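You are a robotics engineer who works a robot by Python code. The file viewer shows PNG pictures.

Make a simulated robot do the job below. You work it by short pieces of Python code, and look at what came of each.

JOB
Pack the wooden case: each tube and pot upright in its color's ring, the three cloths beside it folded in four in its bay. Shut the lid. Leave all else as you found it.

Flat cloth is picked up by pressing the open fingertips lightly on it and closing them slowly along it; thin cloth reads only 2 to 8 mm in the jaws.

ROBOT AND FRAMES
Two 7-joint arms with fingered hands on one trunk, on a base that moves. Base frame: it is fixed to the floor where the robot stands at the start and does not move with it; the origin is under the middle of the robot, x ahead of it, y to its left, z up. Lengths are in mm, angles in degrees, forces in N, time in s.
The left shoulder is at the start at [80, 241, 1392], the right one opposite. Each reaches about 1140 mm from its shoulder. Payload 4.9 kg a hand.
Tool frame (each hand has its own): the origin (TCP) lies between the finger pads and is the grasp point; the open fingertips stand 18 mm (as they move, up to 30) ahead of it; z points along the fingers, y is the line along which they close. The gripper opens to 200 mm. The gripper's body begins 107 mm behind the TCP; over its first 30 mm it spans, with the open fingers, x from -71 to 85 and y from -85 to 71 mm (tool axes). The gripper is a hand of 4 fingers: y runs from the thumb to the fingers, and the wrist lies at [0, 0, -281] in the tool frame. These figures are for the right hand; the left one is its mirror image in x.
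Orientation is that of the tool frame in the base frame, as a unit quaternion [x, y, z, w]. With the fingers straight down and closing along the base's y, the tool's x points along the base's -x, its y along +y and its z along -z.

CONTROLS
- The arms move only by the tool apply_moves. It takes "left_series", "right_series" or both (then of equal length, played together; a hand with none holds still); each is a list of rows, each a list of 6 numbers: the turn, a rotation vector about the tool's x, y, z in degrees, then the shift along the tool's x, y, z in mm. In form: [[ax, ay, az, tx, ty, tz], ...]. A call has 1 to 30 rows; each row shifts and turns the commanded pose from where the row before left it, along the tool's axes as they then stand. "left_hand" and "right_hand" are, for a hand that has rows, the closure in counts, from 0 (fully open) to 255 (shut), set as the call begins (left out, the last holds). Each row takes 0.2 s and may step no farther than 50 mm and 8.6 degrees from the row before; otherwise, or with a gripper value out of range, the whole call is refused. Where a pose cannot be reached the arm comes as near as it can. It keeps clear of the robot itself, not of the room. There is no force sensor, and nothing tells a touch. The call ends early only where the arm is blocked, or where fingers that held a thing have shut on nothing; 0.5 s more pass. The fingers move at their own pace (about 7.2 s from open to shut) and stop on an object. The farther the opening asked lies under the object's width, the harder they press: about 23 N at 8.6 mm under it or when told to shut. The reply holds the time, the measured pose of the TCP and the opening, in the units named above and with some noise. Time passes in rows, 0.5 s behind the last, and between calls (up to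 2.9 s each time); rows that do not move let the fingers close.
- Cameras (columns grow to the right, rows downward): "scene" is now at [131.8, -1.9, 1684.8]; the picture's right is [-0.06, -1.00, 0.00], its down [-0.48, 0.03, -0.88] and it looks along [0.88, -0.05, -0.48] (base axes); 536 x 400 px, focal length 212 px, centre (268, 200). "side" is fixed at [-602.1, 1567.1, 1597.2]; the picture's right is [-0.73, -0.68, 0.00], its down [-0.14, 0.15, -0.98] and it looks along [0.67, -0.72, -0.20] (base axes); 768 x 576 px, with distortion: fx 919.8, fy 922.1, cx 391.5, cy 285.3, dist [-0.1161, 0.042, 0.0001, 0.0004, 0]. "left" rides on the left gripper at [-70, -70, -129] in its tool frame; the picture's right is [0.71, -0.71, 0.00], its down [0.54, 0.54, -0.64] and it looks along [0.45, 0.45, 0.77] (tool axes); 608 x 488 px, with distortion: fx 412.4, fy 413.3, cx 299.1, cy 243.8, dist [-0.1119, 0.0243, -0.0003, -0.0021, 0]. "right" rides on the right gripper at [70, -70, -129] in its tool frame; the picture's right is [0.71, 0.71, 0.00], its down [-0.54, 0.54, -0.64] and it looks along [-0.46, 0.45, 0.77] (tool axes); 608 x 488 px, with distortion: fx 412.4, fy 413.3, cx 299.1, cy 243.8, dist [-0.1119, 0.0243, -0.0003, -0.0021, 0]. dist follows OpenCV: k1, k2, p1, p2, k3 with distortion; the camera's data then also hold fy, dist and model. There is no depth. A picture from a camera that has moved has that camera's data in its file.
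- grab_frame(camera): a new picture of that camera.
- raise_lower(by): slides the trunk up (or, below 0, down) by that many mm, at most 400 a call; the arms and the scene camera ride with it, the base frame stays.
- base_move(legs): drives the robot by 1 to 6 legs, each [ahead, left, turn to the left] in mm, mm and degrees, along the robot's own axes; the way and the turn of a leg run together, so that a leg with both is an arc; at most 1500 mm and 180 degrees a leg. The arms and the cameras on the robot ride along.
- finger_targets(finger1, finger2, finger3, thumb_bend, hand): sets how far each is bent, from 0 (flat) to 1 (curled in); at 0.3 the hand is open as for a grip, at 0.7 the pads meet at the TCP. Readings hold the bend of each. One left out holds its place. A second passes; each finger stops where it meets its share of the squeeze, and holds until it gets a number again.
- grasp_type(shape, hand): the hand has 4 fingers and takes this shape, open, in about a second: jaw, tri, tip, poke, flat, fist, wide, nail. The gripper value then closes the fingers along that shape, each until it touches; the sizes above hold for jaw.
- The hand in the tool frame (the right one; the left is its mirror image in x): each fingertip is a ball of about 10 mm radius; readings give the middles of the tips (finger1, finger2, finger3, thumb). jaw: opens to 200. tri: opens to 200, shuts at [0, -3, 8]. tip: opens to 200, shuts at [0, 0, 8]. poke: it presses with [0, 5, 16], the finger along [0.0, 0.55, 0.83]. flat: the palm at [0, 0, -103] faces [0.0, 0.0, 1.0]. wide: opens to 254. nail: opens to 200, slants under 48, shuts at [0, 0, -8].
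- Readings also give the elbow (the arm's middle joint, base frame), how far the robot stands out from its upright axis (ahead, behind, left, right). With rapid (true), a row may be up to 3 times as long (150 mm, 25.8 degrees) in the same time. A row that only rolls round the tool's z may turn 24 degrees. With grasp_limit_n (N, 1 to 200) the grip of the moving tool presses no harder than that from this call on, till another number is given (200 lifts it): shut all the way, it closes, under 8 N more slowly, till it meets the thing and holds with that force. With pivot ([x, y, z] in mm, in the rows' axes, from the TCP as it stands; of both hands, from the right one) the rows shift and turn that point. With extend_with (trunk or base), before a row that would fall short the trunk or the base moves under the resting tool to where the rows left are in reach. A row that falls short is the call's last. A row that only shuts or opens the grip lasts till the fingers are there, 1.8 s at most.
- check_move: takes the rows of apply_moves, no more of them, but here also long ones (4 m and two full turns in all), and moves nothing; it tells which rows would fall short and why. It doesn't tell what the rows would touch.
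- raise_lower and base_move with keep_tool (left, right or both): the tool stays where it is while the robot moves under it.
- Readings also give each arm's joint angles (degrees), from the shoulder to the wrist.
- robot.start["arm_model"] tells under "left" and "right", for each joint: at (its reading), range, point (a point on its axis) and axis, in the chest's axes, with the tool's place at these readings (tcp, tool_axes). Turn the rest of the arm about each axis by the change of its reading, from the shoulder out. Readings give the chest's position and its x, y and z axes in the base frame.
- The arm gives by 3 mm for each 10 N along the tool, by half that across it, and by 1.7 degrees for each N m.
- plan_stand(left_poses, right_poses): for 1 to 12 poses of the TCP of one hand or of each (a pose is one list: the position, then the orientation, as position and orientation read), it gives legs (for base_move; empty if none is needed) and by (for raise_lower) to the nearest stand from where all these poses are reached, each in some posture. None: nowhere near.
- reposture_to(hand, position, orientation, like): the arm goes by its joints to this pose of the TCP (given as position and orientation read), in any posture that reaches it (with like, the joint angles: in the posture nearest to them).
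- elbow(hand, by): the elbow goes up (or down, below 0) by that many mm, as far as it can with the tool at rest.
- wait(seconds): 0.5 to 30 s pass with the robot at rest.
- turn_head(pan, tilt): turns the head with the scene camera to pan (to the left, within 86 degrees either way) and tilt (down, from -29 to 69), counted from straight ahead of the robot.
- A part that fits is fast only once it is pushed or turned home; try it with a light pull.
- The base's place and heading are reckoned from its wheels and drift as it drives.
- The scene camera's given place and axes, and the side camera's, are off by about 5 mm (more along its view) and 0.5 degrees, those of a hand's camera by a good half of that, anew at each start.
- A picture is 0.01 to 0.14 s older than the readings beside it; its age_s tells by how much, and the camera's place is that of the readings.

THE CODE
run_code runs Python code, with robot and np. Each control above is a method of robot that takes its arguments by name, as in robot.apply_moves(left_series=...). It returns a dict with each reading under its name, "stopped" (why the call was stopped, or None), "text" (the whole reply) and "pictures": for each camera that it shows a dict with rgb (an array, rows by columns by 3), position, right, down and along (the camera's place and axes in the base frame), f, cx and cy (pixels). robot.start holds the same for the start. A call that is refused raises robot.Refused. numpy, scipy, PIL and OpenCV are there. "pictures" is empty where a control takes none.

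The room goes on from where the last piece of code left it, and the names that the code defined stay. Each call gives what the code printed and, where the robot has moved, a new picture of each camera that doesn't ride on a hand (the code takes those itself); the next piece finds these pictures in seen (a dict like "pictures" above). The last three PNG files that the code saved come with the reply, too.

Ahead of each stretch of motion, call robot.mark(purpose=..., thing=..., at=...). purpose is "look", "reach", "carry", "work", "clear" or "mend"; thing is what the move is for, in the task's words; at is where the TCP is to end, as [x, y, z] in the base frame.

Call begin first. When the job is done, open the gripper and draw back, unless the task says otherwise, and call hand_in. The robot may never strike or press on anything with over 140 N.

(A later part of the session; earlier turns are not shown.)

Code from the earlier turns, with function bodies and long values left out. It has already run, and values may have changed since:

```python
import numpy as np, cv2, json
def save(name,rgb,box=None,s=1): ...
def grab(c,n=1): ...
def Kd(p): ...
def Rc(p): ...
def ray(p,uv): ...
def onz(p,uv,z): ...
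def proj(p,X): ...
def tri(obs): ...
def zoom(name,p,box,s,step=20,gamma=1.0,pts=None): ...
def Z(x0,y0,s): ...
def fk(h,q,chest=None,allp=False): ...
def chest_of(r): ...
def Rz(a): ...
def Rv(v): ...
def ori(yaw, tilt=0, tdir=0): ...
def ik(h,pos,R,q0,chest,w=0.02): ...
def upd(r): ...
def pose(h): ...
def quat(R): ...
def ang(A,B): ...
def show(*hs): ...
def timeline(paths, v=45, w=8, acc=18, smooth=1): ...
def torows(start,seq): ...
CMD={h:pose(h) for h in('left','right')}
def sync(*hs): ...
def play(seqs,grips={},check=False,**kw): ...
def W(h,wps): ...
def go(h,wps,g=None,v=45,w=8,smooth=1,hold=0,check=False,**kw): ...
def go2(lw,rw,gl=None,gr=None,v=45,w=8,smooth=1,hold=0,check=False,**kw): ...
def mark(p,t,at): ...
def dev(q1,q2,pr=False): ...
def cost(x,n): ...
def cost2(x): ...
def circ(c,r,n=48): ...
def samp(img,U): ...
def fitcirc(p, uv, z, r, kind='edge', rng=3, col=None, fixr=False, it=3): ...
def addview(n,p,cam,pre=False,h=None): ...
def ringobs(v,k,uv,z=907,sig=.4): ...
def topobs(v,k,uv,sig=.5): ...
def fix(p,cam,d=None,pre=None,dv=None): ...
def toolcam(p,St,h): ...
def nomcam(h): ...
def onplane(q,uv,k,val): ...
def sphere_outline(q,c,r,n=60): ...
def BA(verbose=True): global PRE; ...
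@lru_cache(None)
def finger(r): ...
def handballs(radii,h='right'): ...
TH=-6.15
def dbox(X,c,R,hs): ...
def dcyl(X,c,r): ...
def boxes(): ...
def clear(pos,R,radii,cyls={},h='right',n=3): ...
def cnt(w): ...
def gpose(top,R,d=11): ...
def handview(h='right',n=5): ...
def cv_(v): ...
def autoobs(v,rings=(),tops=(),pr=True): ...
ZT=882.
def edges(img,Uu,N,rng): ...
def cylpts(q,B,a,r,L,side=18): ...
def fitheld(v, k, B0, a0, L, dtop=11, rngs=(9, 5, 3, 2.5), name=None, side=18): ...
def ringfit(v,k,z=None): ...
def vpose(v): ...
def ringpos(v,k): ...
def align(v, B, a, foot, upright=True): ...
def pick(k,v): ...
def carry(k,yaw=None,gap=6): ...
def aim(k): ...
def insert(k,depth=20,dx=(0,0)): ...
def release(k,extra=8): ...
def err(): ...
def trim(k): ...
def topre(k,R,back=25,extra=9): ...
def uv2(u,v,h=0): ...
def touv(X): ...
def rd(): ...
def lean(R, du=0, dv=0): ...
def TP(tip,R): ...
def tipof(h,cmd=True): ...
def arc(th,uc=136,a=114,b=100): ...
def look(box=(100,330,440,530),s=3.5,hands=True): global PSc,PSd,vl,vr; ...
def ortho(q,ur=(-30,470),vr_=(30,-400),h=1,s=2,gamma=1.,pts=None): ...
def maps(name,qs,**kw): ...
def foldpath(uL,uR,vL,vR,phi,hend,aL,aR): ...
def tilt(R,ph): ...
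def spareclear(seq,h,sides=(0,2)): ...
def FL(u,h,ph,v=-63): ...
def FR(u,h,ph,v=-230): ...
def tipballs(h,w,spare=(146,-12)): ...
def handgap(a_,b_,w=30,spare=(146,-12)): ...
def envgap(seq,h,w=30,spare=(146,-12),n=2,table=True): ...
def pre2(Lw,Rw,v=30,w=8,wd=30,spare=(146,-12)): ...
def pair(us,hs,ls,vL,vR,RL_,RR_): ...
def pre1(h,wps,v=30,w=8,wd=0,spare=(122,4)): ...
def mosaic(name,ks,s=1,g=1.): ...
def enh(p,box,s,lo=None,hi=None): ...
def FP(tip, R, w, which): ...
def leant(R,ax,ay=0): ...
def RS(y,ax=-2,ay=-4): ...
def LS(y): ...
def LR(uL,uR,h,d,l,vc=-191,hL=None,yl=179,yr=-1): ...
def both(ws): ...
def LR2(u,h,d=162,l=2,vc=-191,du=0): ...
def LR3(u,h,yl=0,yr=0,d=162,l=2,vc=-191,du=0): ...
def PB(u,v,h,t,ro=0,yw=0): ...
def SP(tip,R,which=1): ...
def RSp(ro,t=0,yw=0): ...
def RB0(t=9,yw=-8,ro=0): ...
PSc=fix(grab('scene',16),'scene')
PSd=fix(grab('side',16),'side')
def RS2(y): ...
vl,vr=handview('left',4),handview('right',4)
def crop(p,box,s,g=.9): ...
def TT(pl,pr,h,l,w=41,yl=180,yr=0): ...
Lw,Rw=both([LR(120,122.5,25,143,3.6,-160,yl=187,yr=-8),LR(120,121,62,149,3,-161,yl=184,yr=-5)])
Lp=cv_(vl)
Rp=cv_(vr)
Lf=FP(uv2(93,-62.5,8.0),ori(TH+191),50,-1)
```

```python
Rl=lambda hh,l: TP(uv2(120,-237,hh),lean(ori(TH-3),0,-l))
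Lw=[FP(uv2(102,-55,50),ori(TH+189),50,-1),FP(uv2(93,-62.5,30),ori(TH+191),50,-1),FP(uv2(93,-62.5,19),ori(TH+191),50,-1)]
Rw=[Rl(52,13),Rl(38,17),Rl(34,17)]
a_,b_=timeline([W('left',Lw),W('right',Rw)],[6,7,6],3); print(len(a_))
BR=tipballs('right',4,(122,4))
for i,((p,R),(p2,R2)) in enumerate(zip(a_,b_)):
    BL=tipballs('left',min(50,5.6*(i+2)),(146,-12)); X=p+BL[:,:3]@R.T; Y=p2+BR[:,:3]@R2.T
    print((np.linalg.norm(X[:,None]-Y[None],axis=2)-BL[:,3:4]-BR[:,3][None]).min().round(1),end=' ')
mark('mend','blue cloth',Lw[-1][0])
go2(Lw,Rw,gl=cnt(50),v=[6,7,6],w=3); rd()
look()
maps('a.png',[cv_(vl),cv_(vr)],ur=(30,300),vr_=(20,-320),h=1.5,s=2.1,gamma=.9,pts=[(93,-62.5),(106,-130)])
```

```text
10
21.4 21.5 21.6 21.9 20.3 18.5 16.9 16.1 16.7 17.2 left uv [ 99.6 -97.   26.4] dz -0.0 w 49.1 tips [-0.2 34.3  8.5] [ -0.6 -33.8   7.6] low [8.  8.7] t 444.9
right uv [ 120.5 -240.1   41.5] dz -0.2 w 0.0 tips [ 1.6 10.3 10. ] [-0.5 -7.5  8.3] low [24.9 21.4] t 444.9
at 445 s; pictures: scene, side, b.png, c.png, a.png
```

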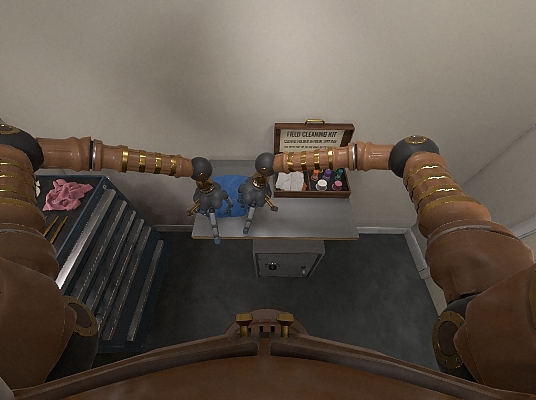

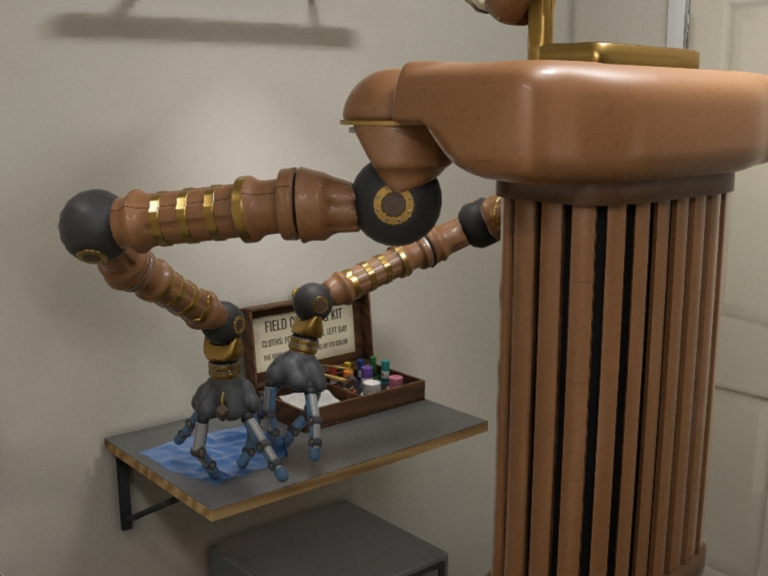

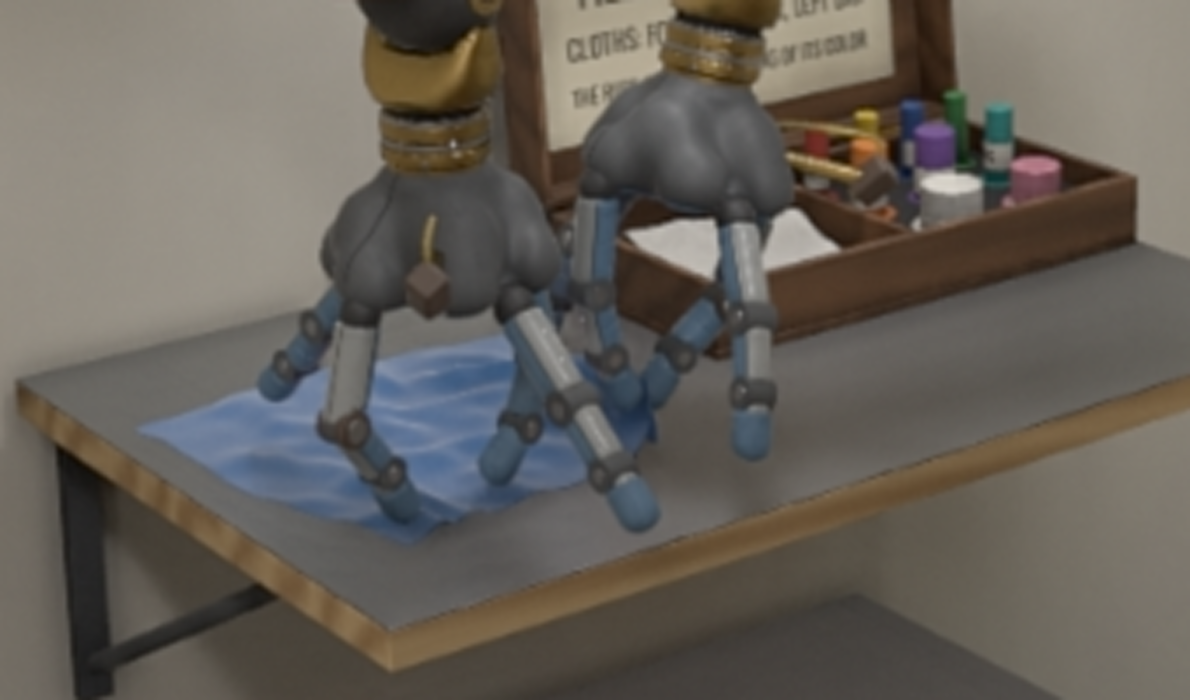

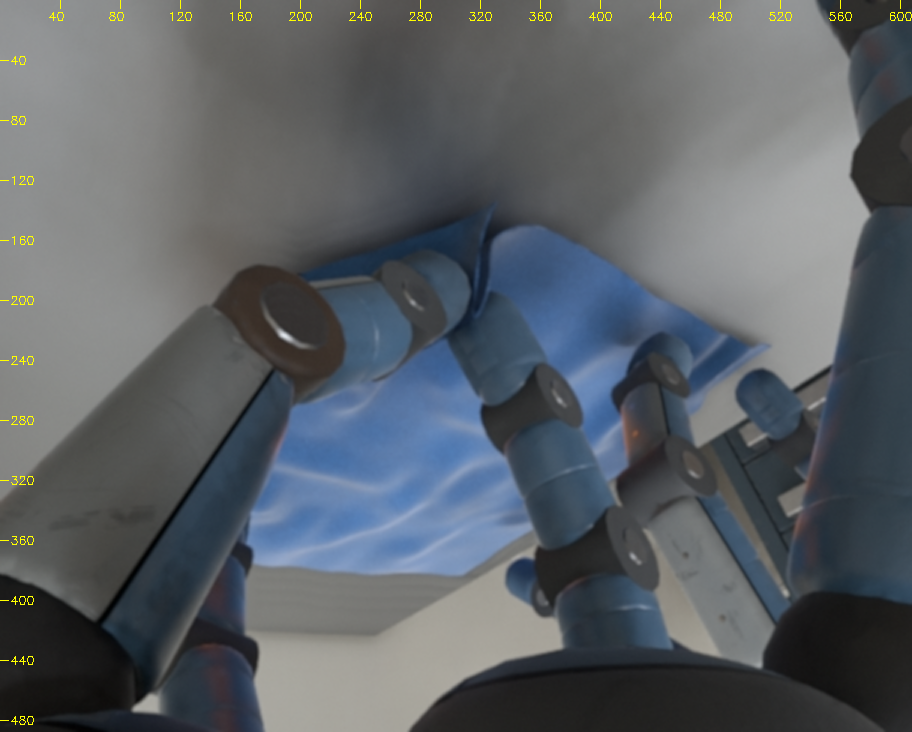

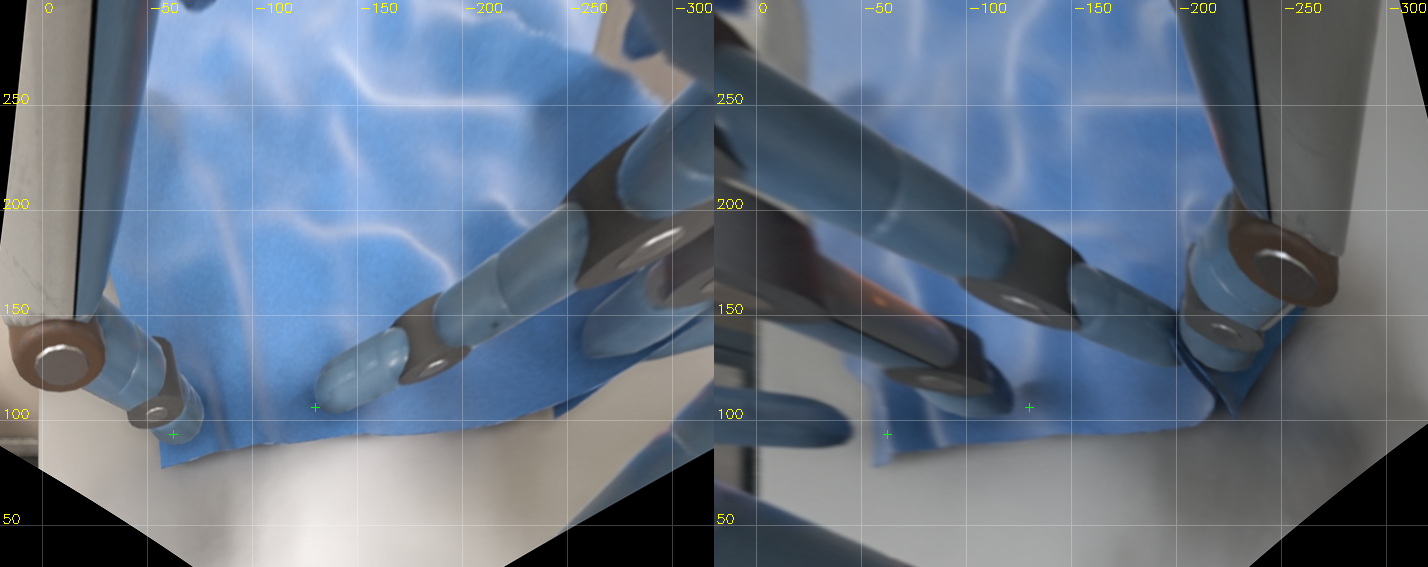

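```python
R_=ori(TH+191); c0=touv(Lf[0])
e=touv(Lf[0]+R_[:,1]*16)-c0
print(c0,e)
Lend=TP(uv2(c0[0]+e[0],c0[1]+e[1],7.5),R_)
print(handgap([Lend],[CMD['right']],6,(122,4)))
mark('mend','blue cloth',Lend[0])
go('left',[TP(uv2(c0[0],c0[1],7.8),R_)],v=5); rd()
go('left',[Lend],g=255,v=1.9,hold=5); rd()
look()
```

```text
[ 99.5 -96.2  15.4] [  3.1 -15.7   0. ]
11.4
left uv [ 99.3 -96.2  17.2] dz 1.4 w 50.5 tips [-0.2 34.3  8.5] [ -0.6 -33.8   7.6] low [-1.2 -0.5] t 446.2
right uv [ 120.3 -240.2   41.7] dz 0.0 w 0.0 tips [ 1.6 10.3 10. ] [-0.5 -7.5  8.3] low [25.1 21.6] t 446.2
left uv [ 102.7 -111.4   17.5] dz 2.0 w 0.0 tips [-0.2 14.1  8.2] [ 0.1 -4.5  8.6] low [-0.7 -1.1] t 451.5
right uv [ 120.3 -240.1   41.7] dz 0.0 w 0.0 tips [ 1.6 10.3 10. ] [-0.5 -7.5  8.3] low [25.1 21.6] t 451.5
at 452 s; pictures: scene, side, b.png, a.png, c.png
```

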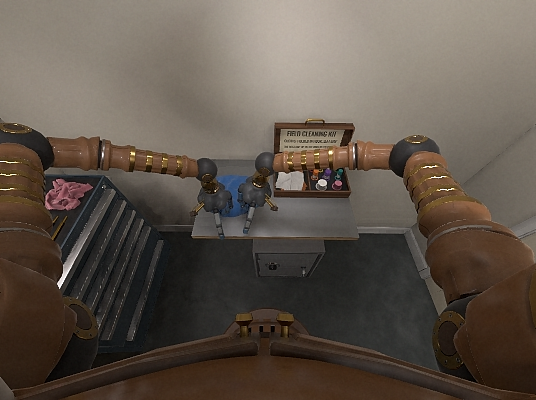

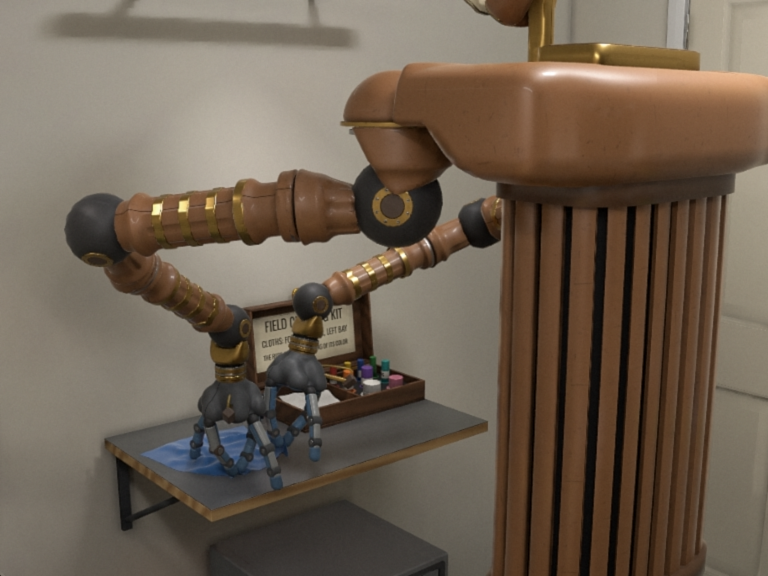

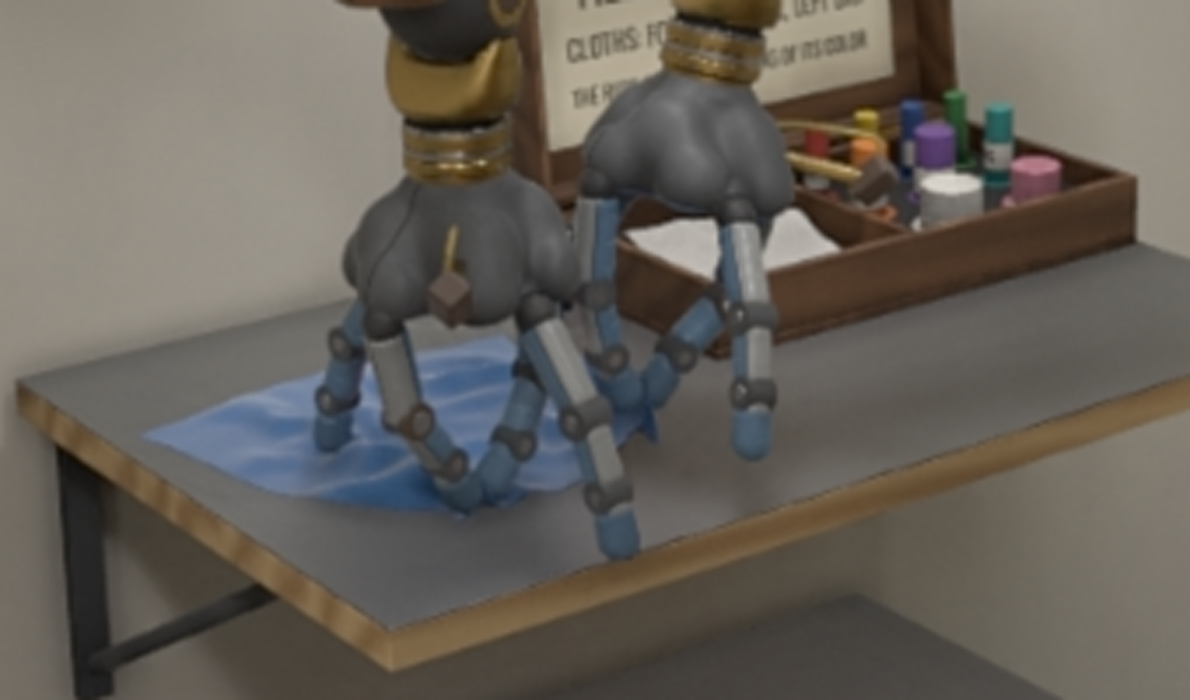

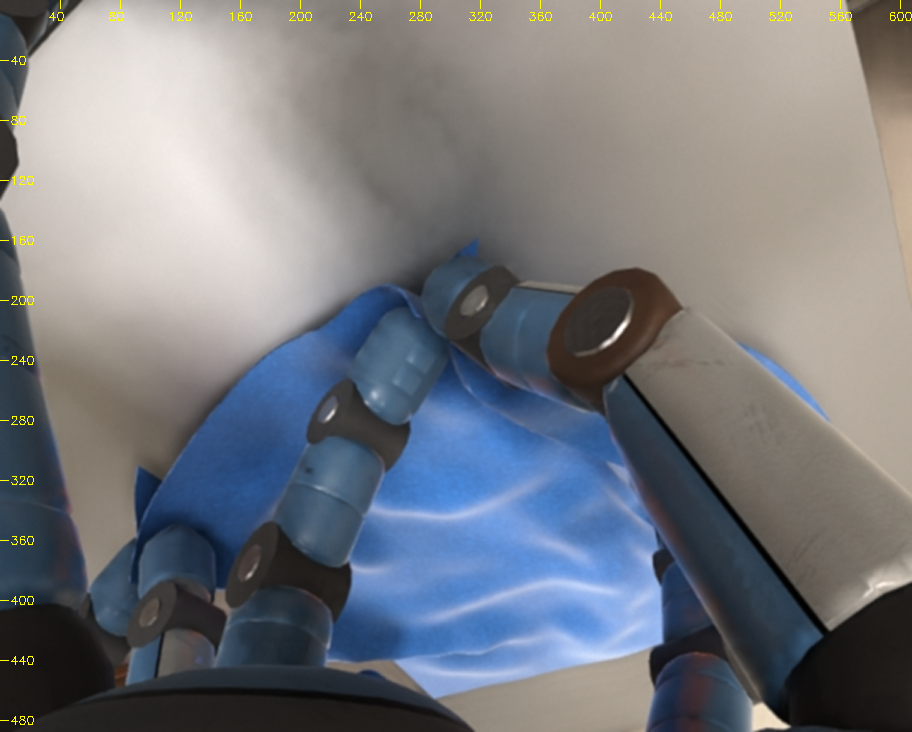

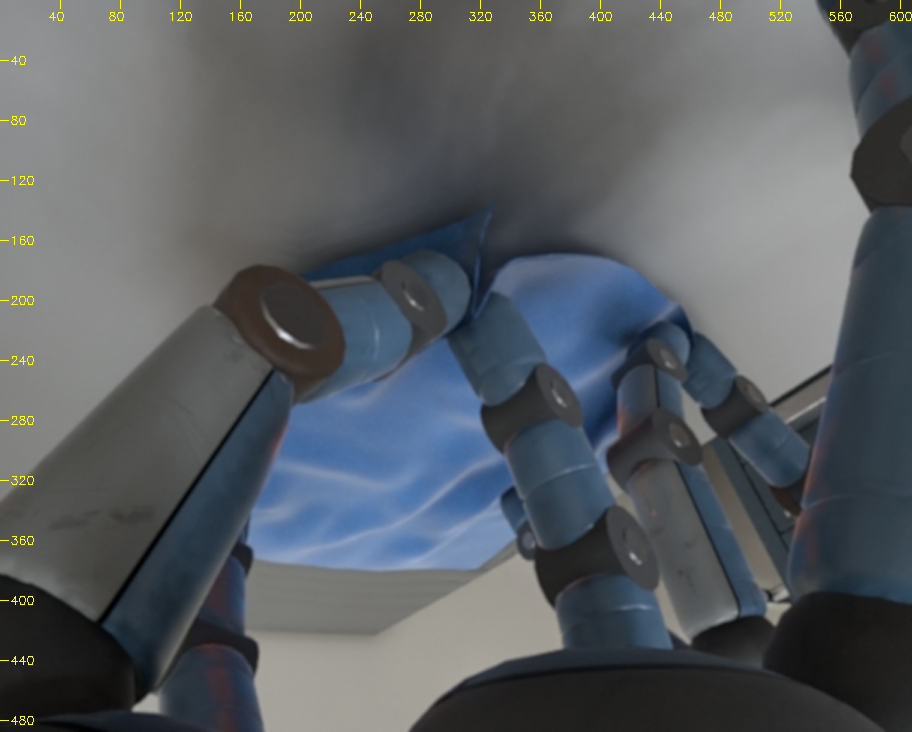

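```python
Lw=[TP(uv2(103,-111,25),lean(ori(TH+190),0,2)),LR(108,112,70,146,4.5,-170,yl=182,yr=-2)[0]]
Rw=[Rl(42,15),LR(108,112,70,146,4.5,-170,yl=182,yr=-2)[1]]
ok=pre2(Lw,Rw,v=[10,16],w=4,wd=4,spare=(122,4))
if ok:
    mark('work','blue cloth',uv2(110,-170,78))
    go2(Lw,Rw,v=[10,16],w=4); rd()
    look()
```

```text
hands 13.4 L [('shelf', 3.1), ('front', 199.2)] R [('shelf', 23.8), ('front', 90.2)]
6 ['every row is in reach']
left uv [107.5 -97.3  78.2] dz 0.2 w 0.0 tips [-0.2 14.1  8.2] [ 0.1 -4.5  8.6] low [61.2 59.3] t 453.2
right uv [ 111.9 -243.2   78.3] dz 0.3 w 0.0 tips [ 1.7 10.8 10.3] [-0.5 -7.5  8.3] low [58.9 59.4] t 453.2
at 454 s; pictures: scene, side, b.png, a.png, c.png
```

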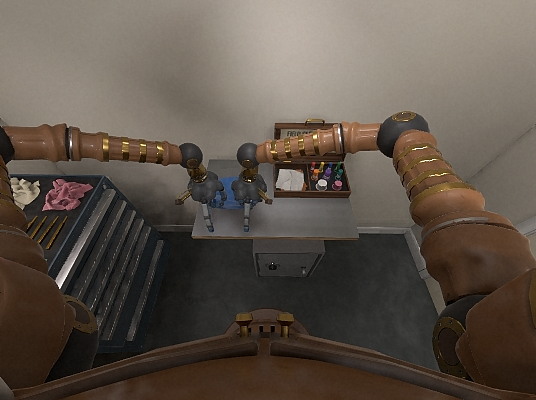

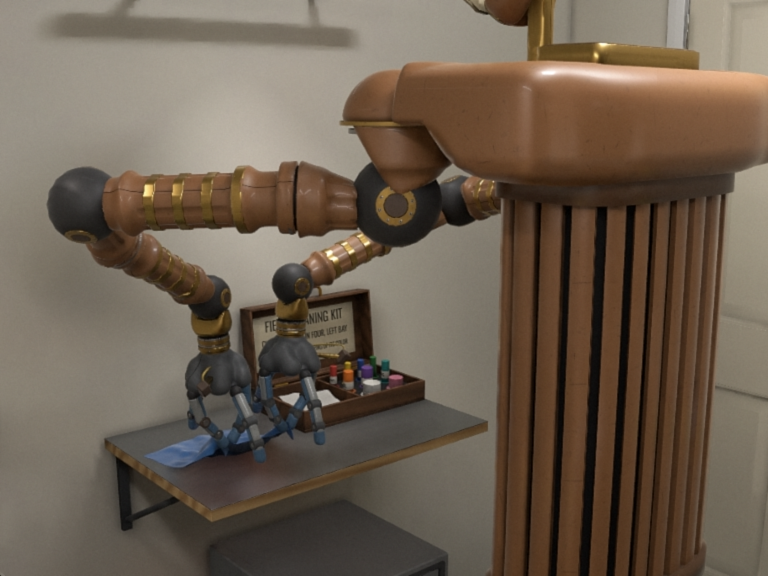

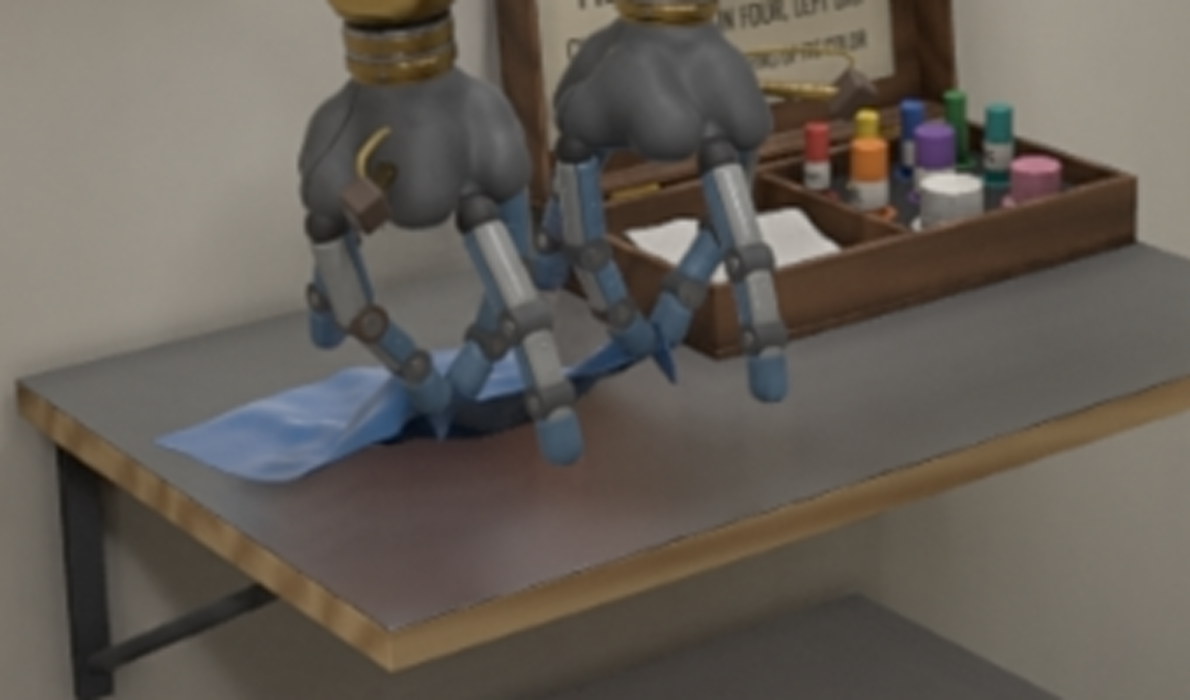

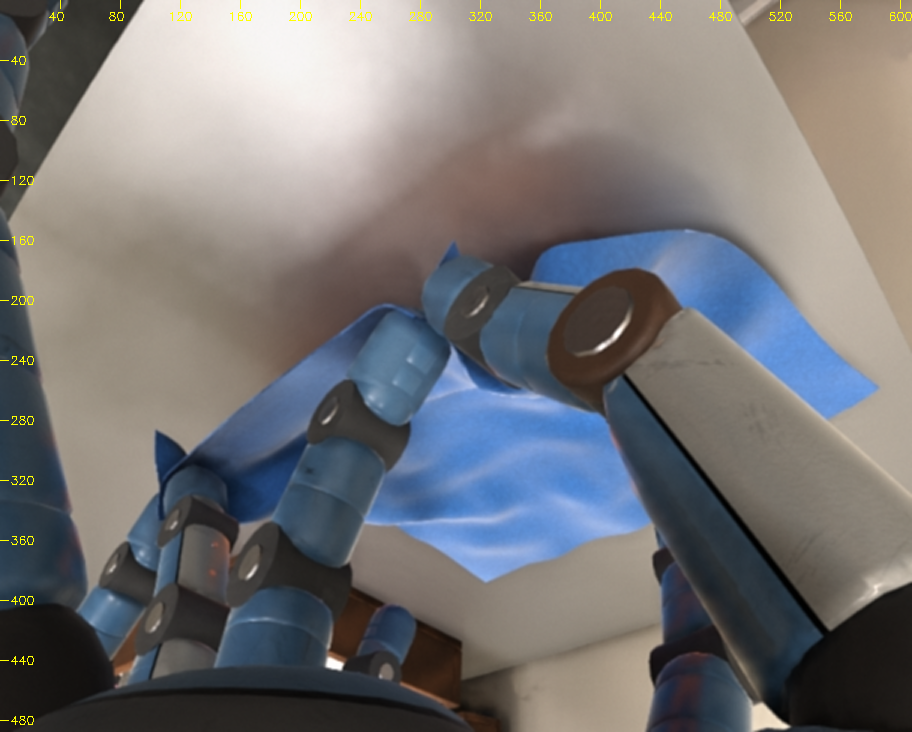

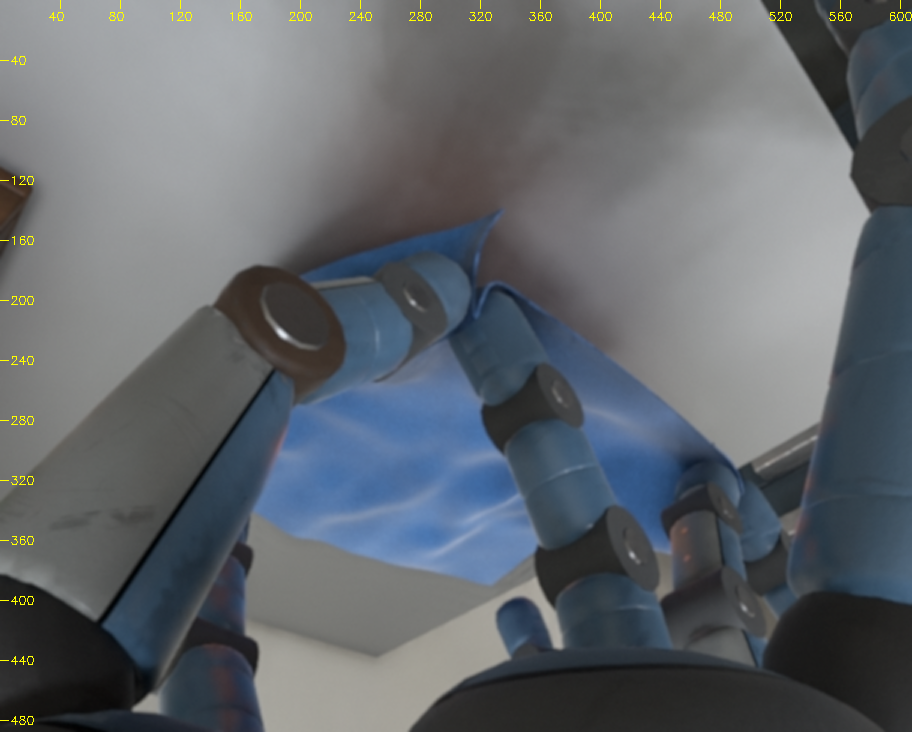

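```python
Lp=cv_(vl); Rp=cv_(vr)
maps('a.png',[Lp,Rp],ur=(100,380),vr_=(20,-320),h=1.5,s=2.1,gamma=.9)
maps('c.png',[PSc,PSd],ur=(100,380),vr_=(20,-320),h=1.5,s=2.1,gamma=.9)
zoom('b.png',Lp,(200,280,460,420),5,20,1.3)
```

```text
at 454 s; pictures: a.png, c.png, b.png
```

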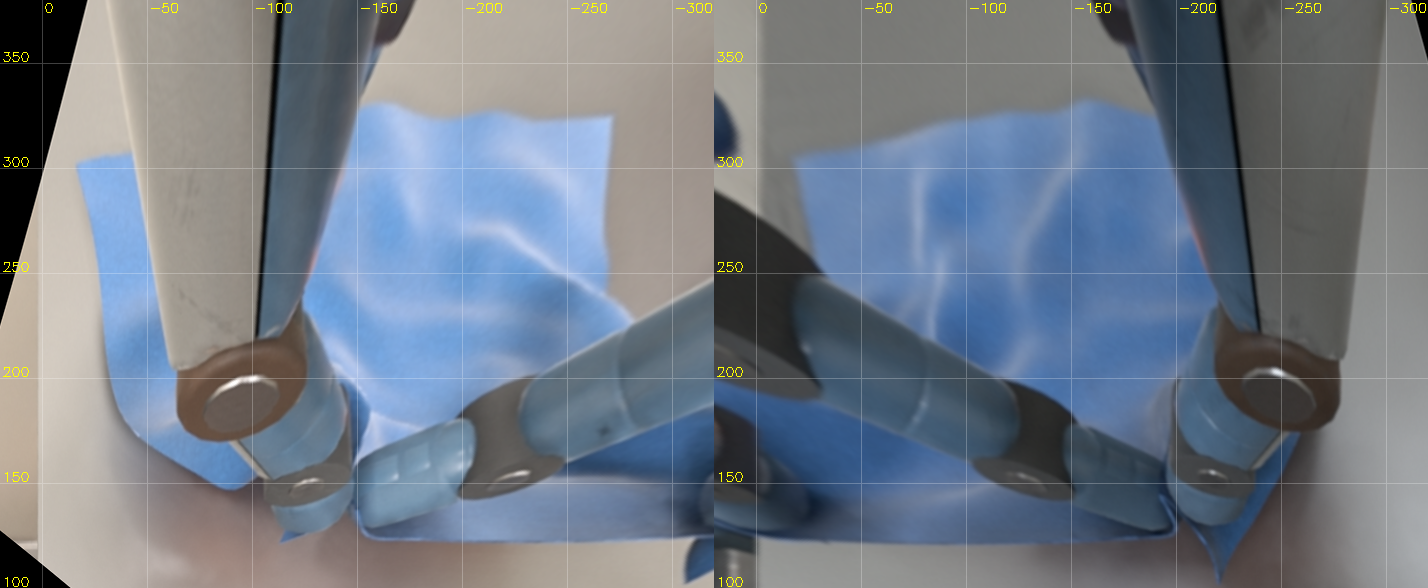

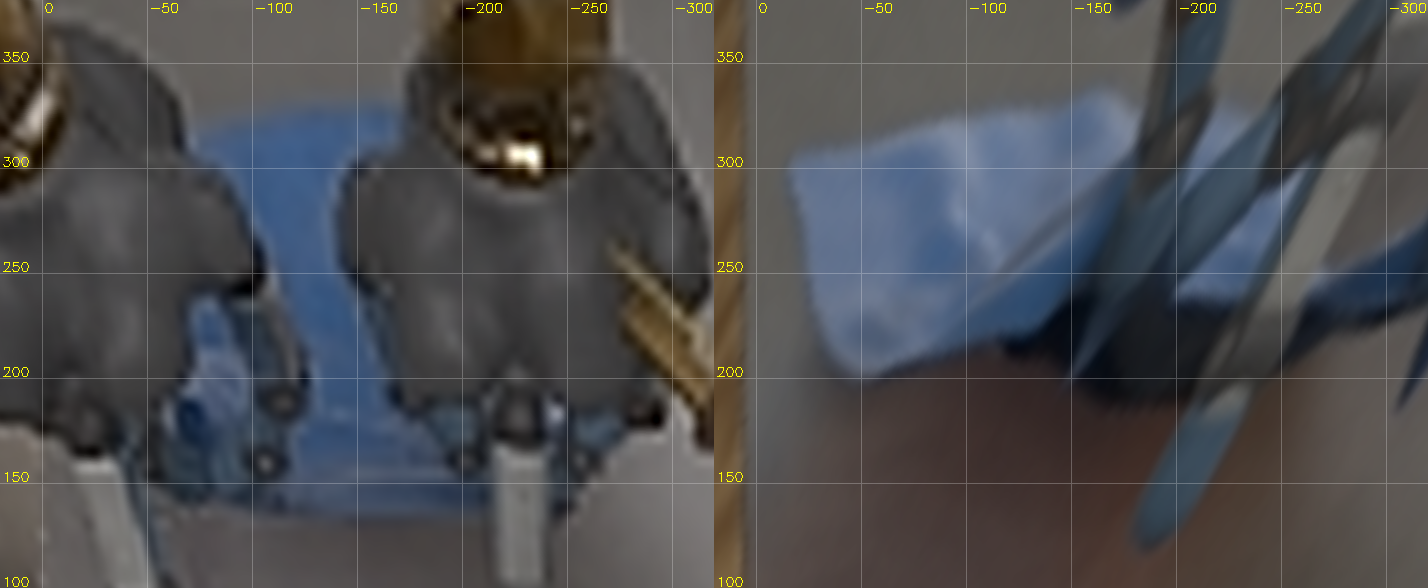

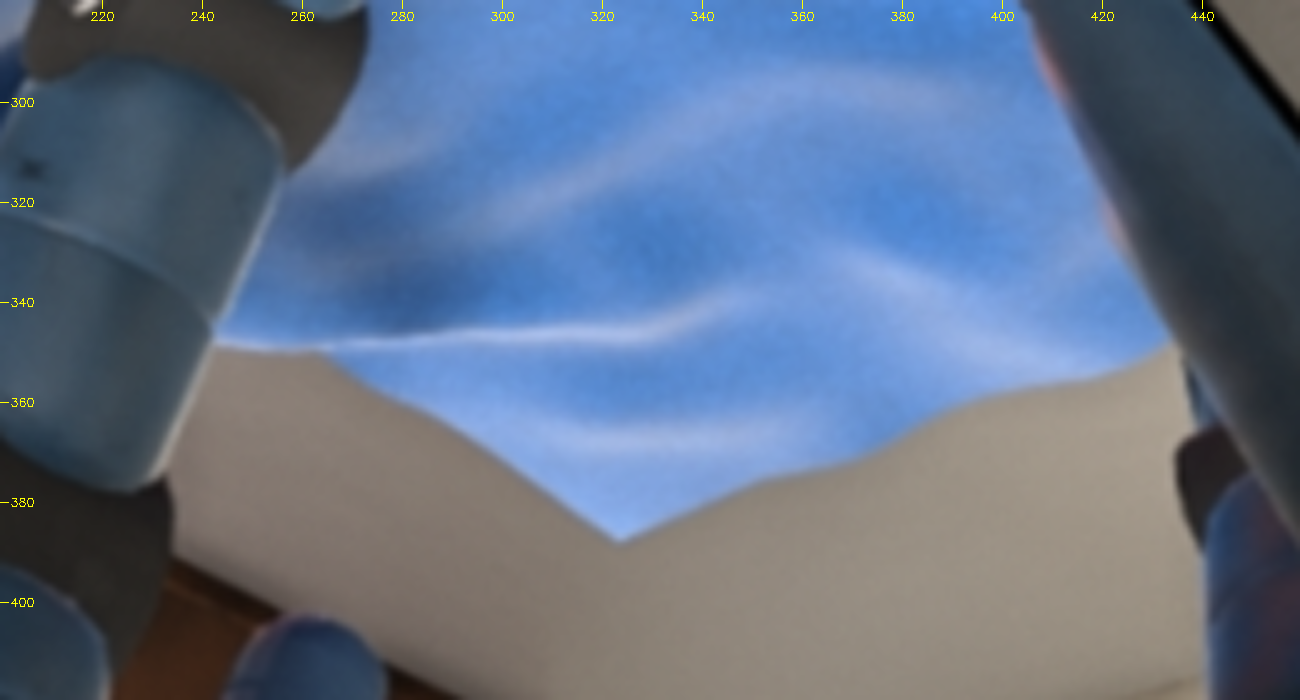

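```python
def LB(u,h,yl=0,yr=0,d=144,l=4.8,vc=-182,du=0): return LR3(u,h,yl,yr,d,l,vc,du)
ws=[LB(100,150,vc=-173),LB(55,238,vc=-178),LB(-10,266),LB(-55,255),LB(-62,205)]
Lw,Rw=both(ws)
ok=pre2(Lw,Rw,v=24,w=5,wd=4,spare=(122,4))
if ok:
    mark('work','blue cloth',uv2(-62,-182,213))
    go2(Lw,Rw,v=24,w=5); rd()
    look((130,300,470,560),3.3)
```

```text
hands 22.6 L [('shelf', 71.5), ('wall', 221.9)] R [('shelf', 71.5), ('left', 100.8)]
16 ['every row is in reach']
left uv [ -61.3 -110.3  213. ] dz 0.0 w 0.0 tips [-0.2 14.1  8.2] [ 0.1 -4.5  8.6] low [196.  194.1] t 458.5
right uv [ -61.9 -255.1  213.3] dz 0.3 w 0.0 tips [ 1.7 10.8 10.3] [-0.5 -7.5  8.3] low [193.9 194.4] t 458.5
at 460 s; pictures: scene, side, b.png, a.png, c.png
```

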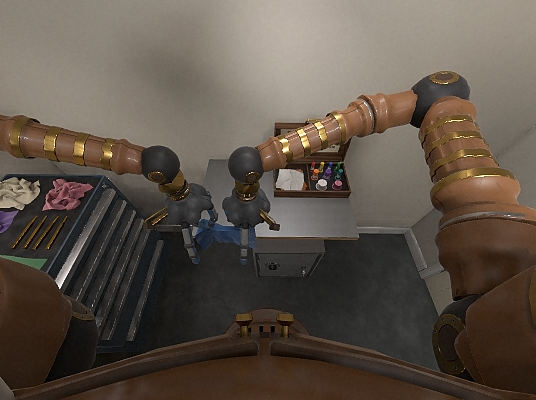

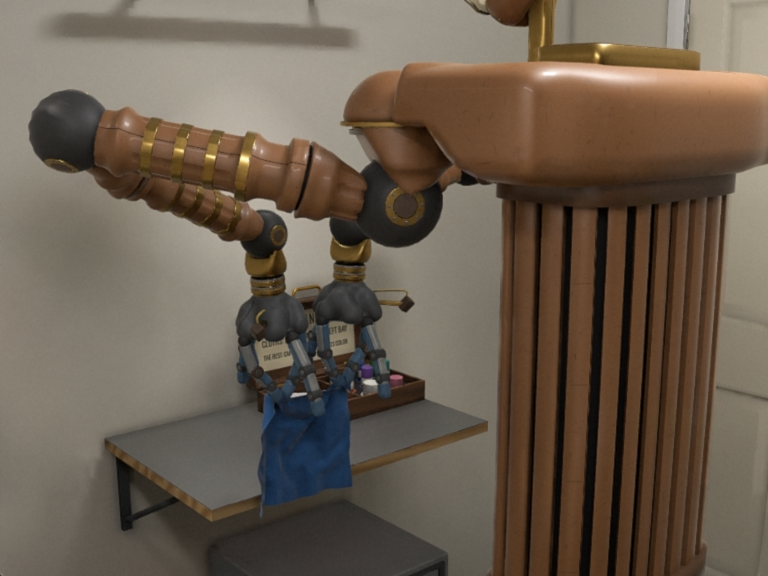

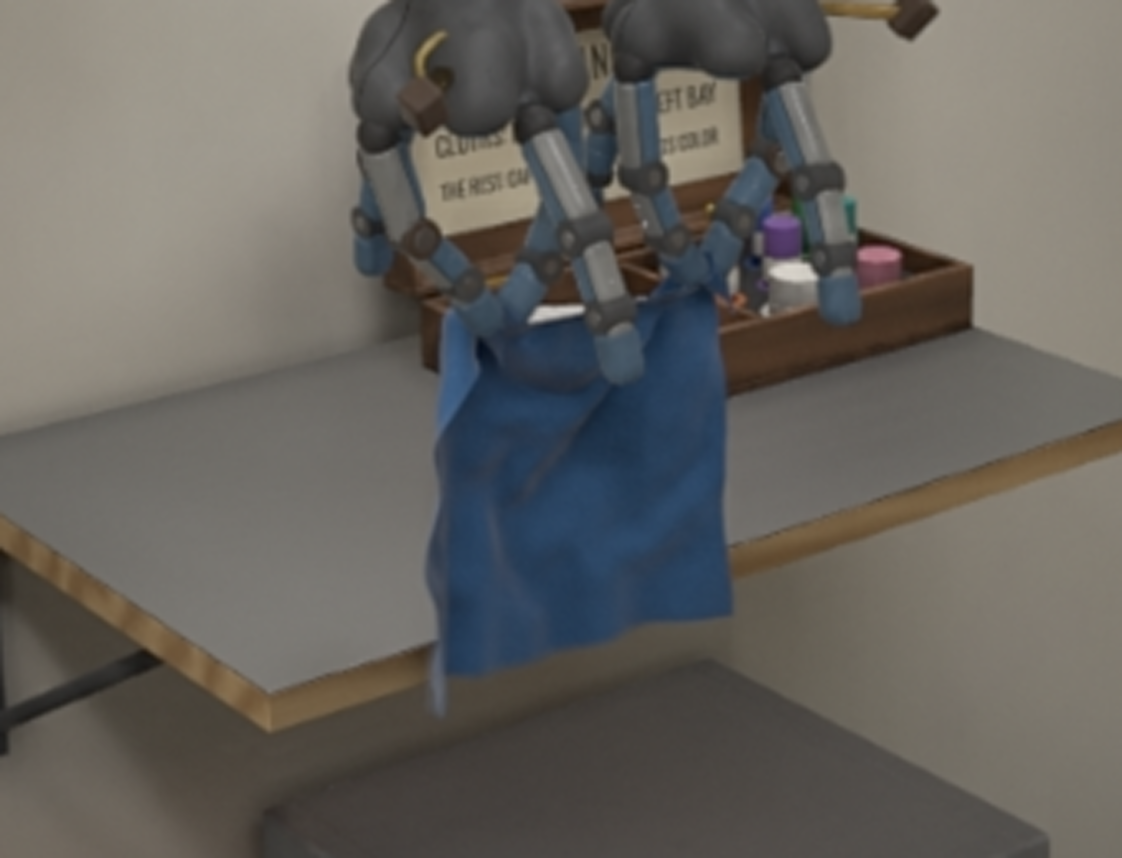

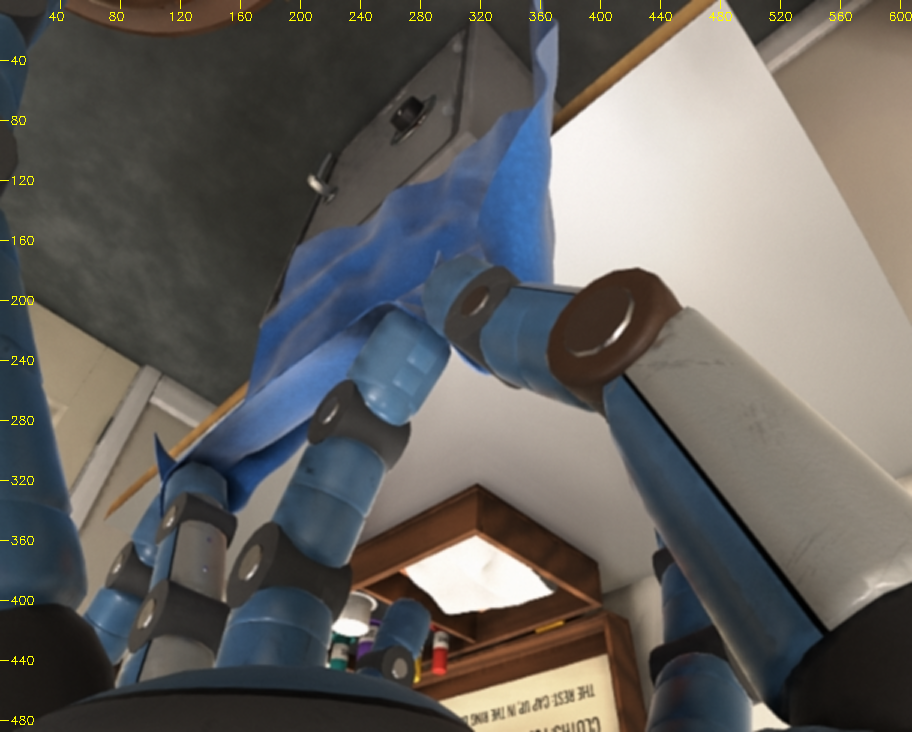

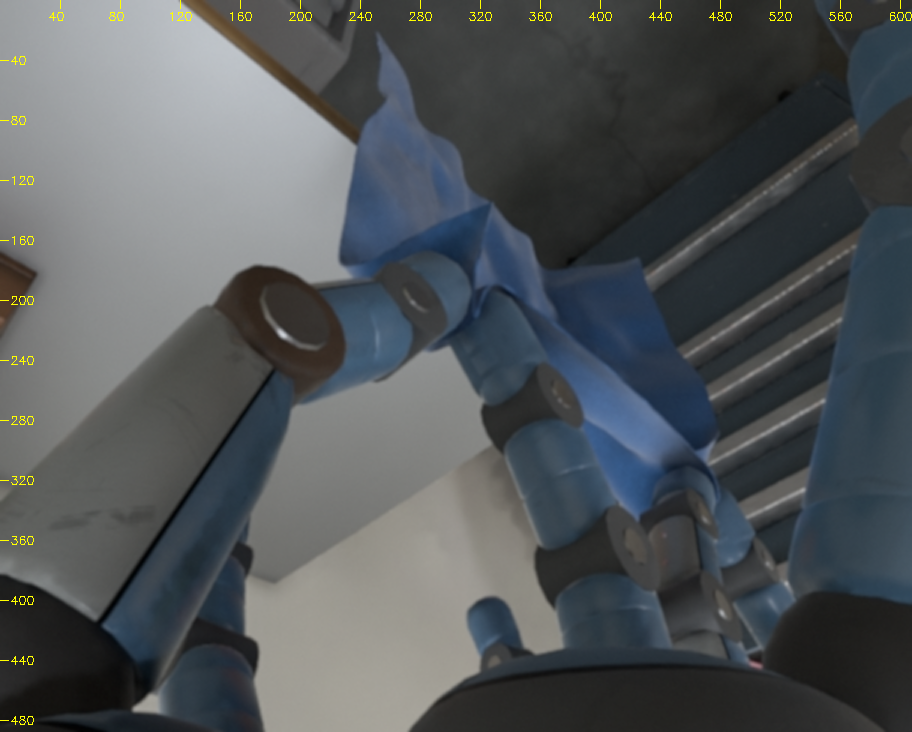

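```python
Lp=cv_(vl); Rp=cv_(vr)
zoom('a.png',PSc,(170,200,290,280),9,10,.7)
sd=lambda x,y: (130+x/3.3,300+y/3.3)
for n,ob in [('BLcorner',[(Rp,(426,172)),(PSd,sd(440,716))]),('BLbend',[(Rp,(362,178)),(PSd,sd(452,676))]),('BRcorner',[(Rp,(251,20)),(PSd,sd(733,614))]),('BRcorner',[(Lp,(173,217)),(PSd,sd(733,614))])]:
    X,e=tri(ob); print(n,touv(X),e)
mosaic('c.png',['left140','right141','left142','right143'],1.2,1.2)
```

```text
BLcorner [-72.7 -62.   -8.4] [1.6, 1.6]
BLbend [ -21.3 -102.1  -14.5] [2.9, 2.9]
BRcorner [ -53.7 -280.7  -18.6] [0.5, 0.5]
BRcorner [ -30.9 -323.5  -17.4] [27.5, 27.5]
at 460 s; pictures: a.png, c.png
```

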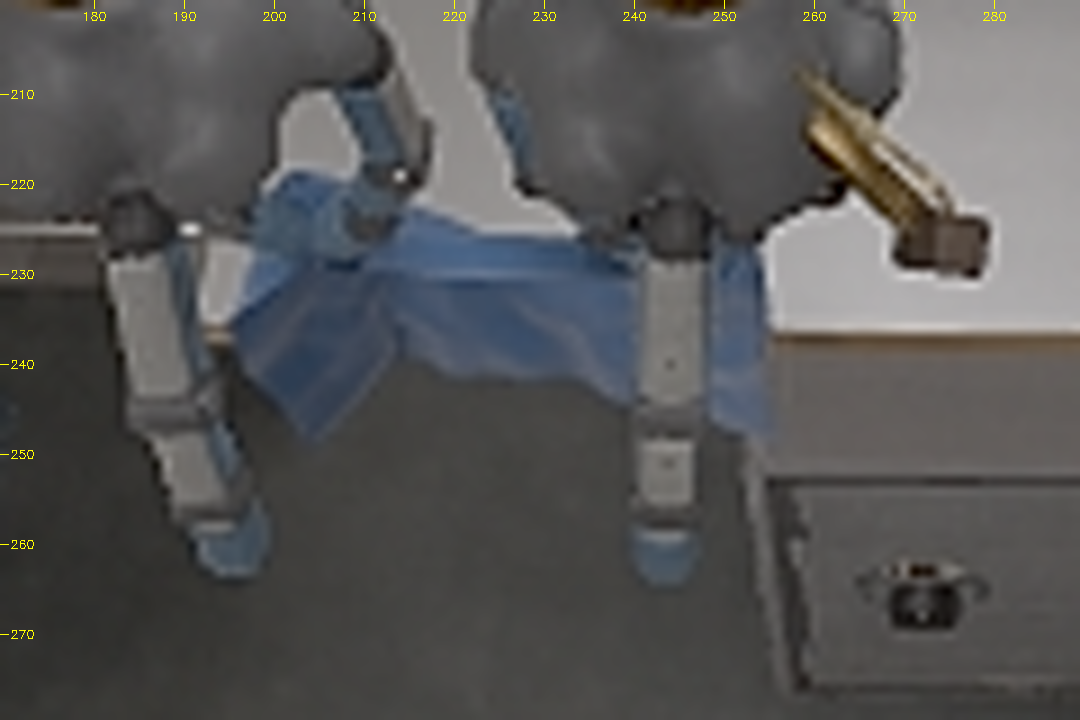

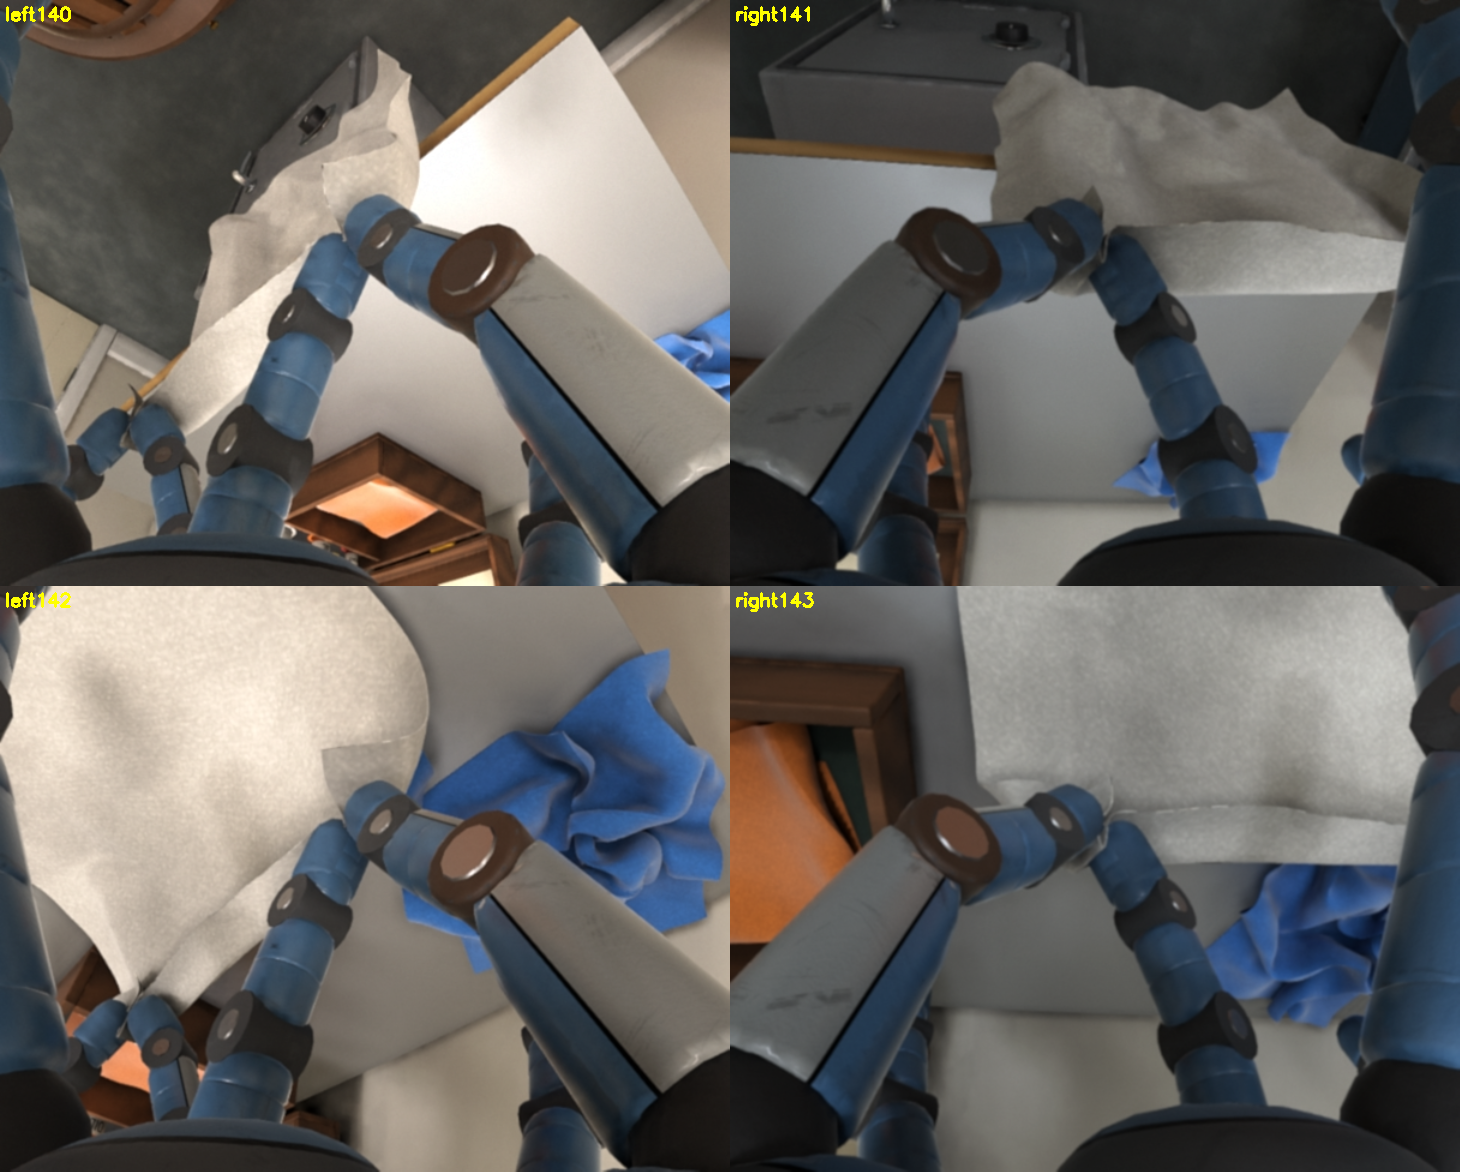

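```python
ws=[LB(-62,160),LB(-50,100),LB(-10,72),LB(60,66),LB(150,72),LB(222,86)]
Lw,Rw=both(ws)
ok=pre2(Lw,Rw,v=20,w=5,wd=4,spare=(122,4))
if ok:
    mark('work','blue cloth',uv2(222,-182,94))
    go2(Lw,Rw,v=20,w=5); rd()
    look((100,330,440,530),3.5)
```

```text
hands 22.6 L [('shelf', 56.4), ('wall', 106.7)] R [('shelf', 56.4), ('left', 71.3)]
21 ['every row is in reach']
left uv [ 222.8 -109.8   93.9] dz -0.1 w 0.0 tips [-0.2 14.1  8.2] [ 0.1 -4.5  8.6] low [76.9 75. ] t 464.8
right uv [ 222.5 -255.    94.2] dz 0.2 w 0.0 tips [ 1.7 10.8 10.3] [-0.5 -7.5  8.3] low [74.8 75.3] t 464.8
at 465 s; pictures: scene, side, b.png, a.png, c.png
```

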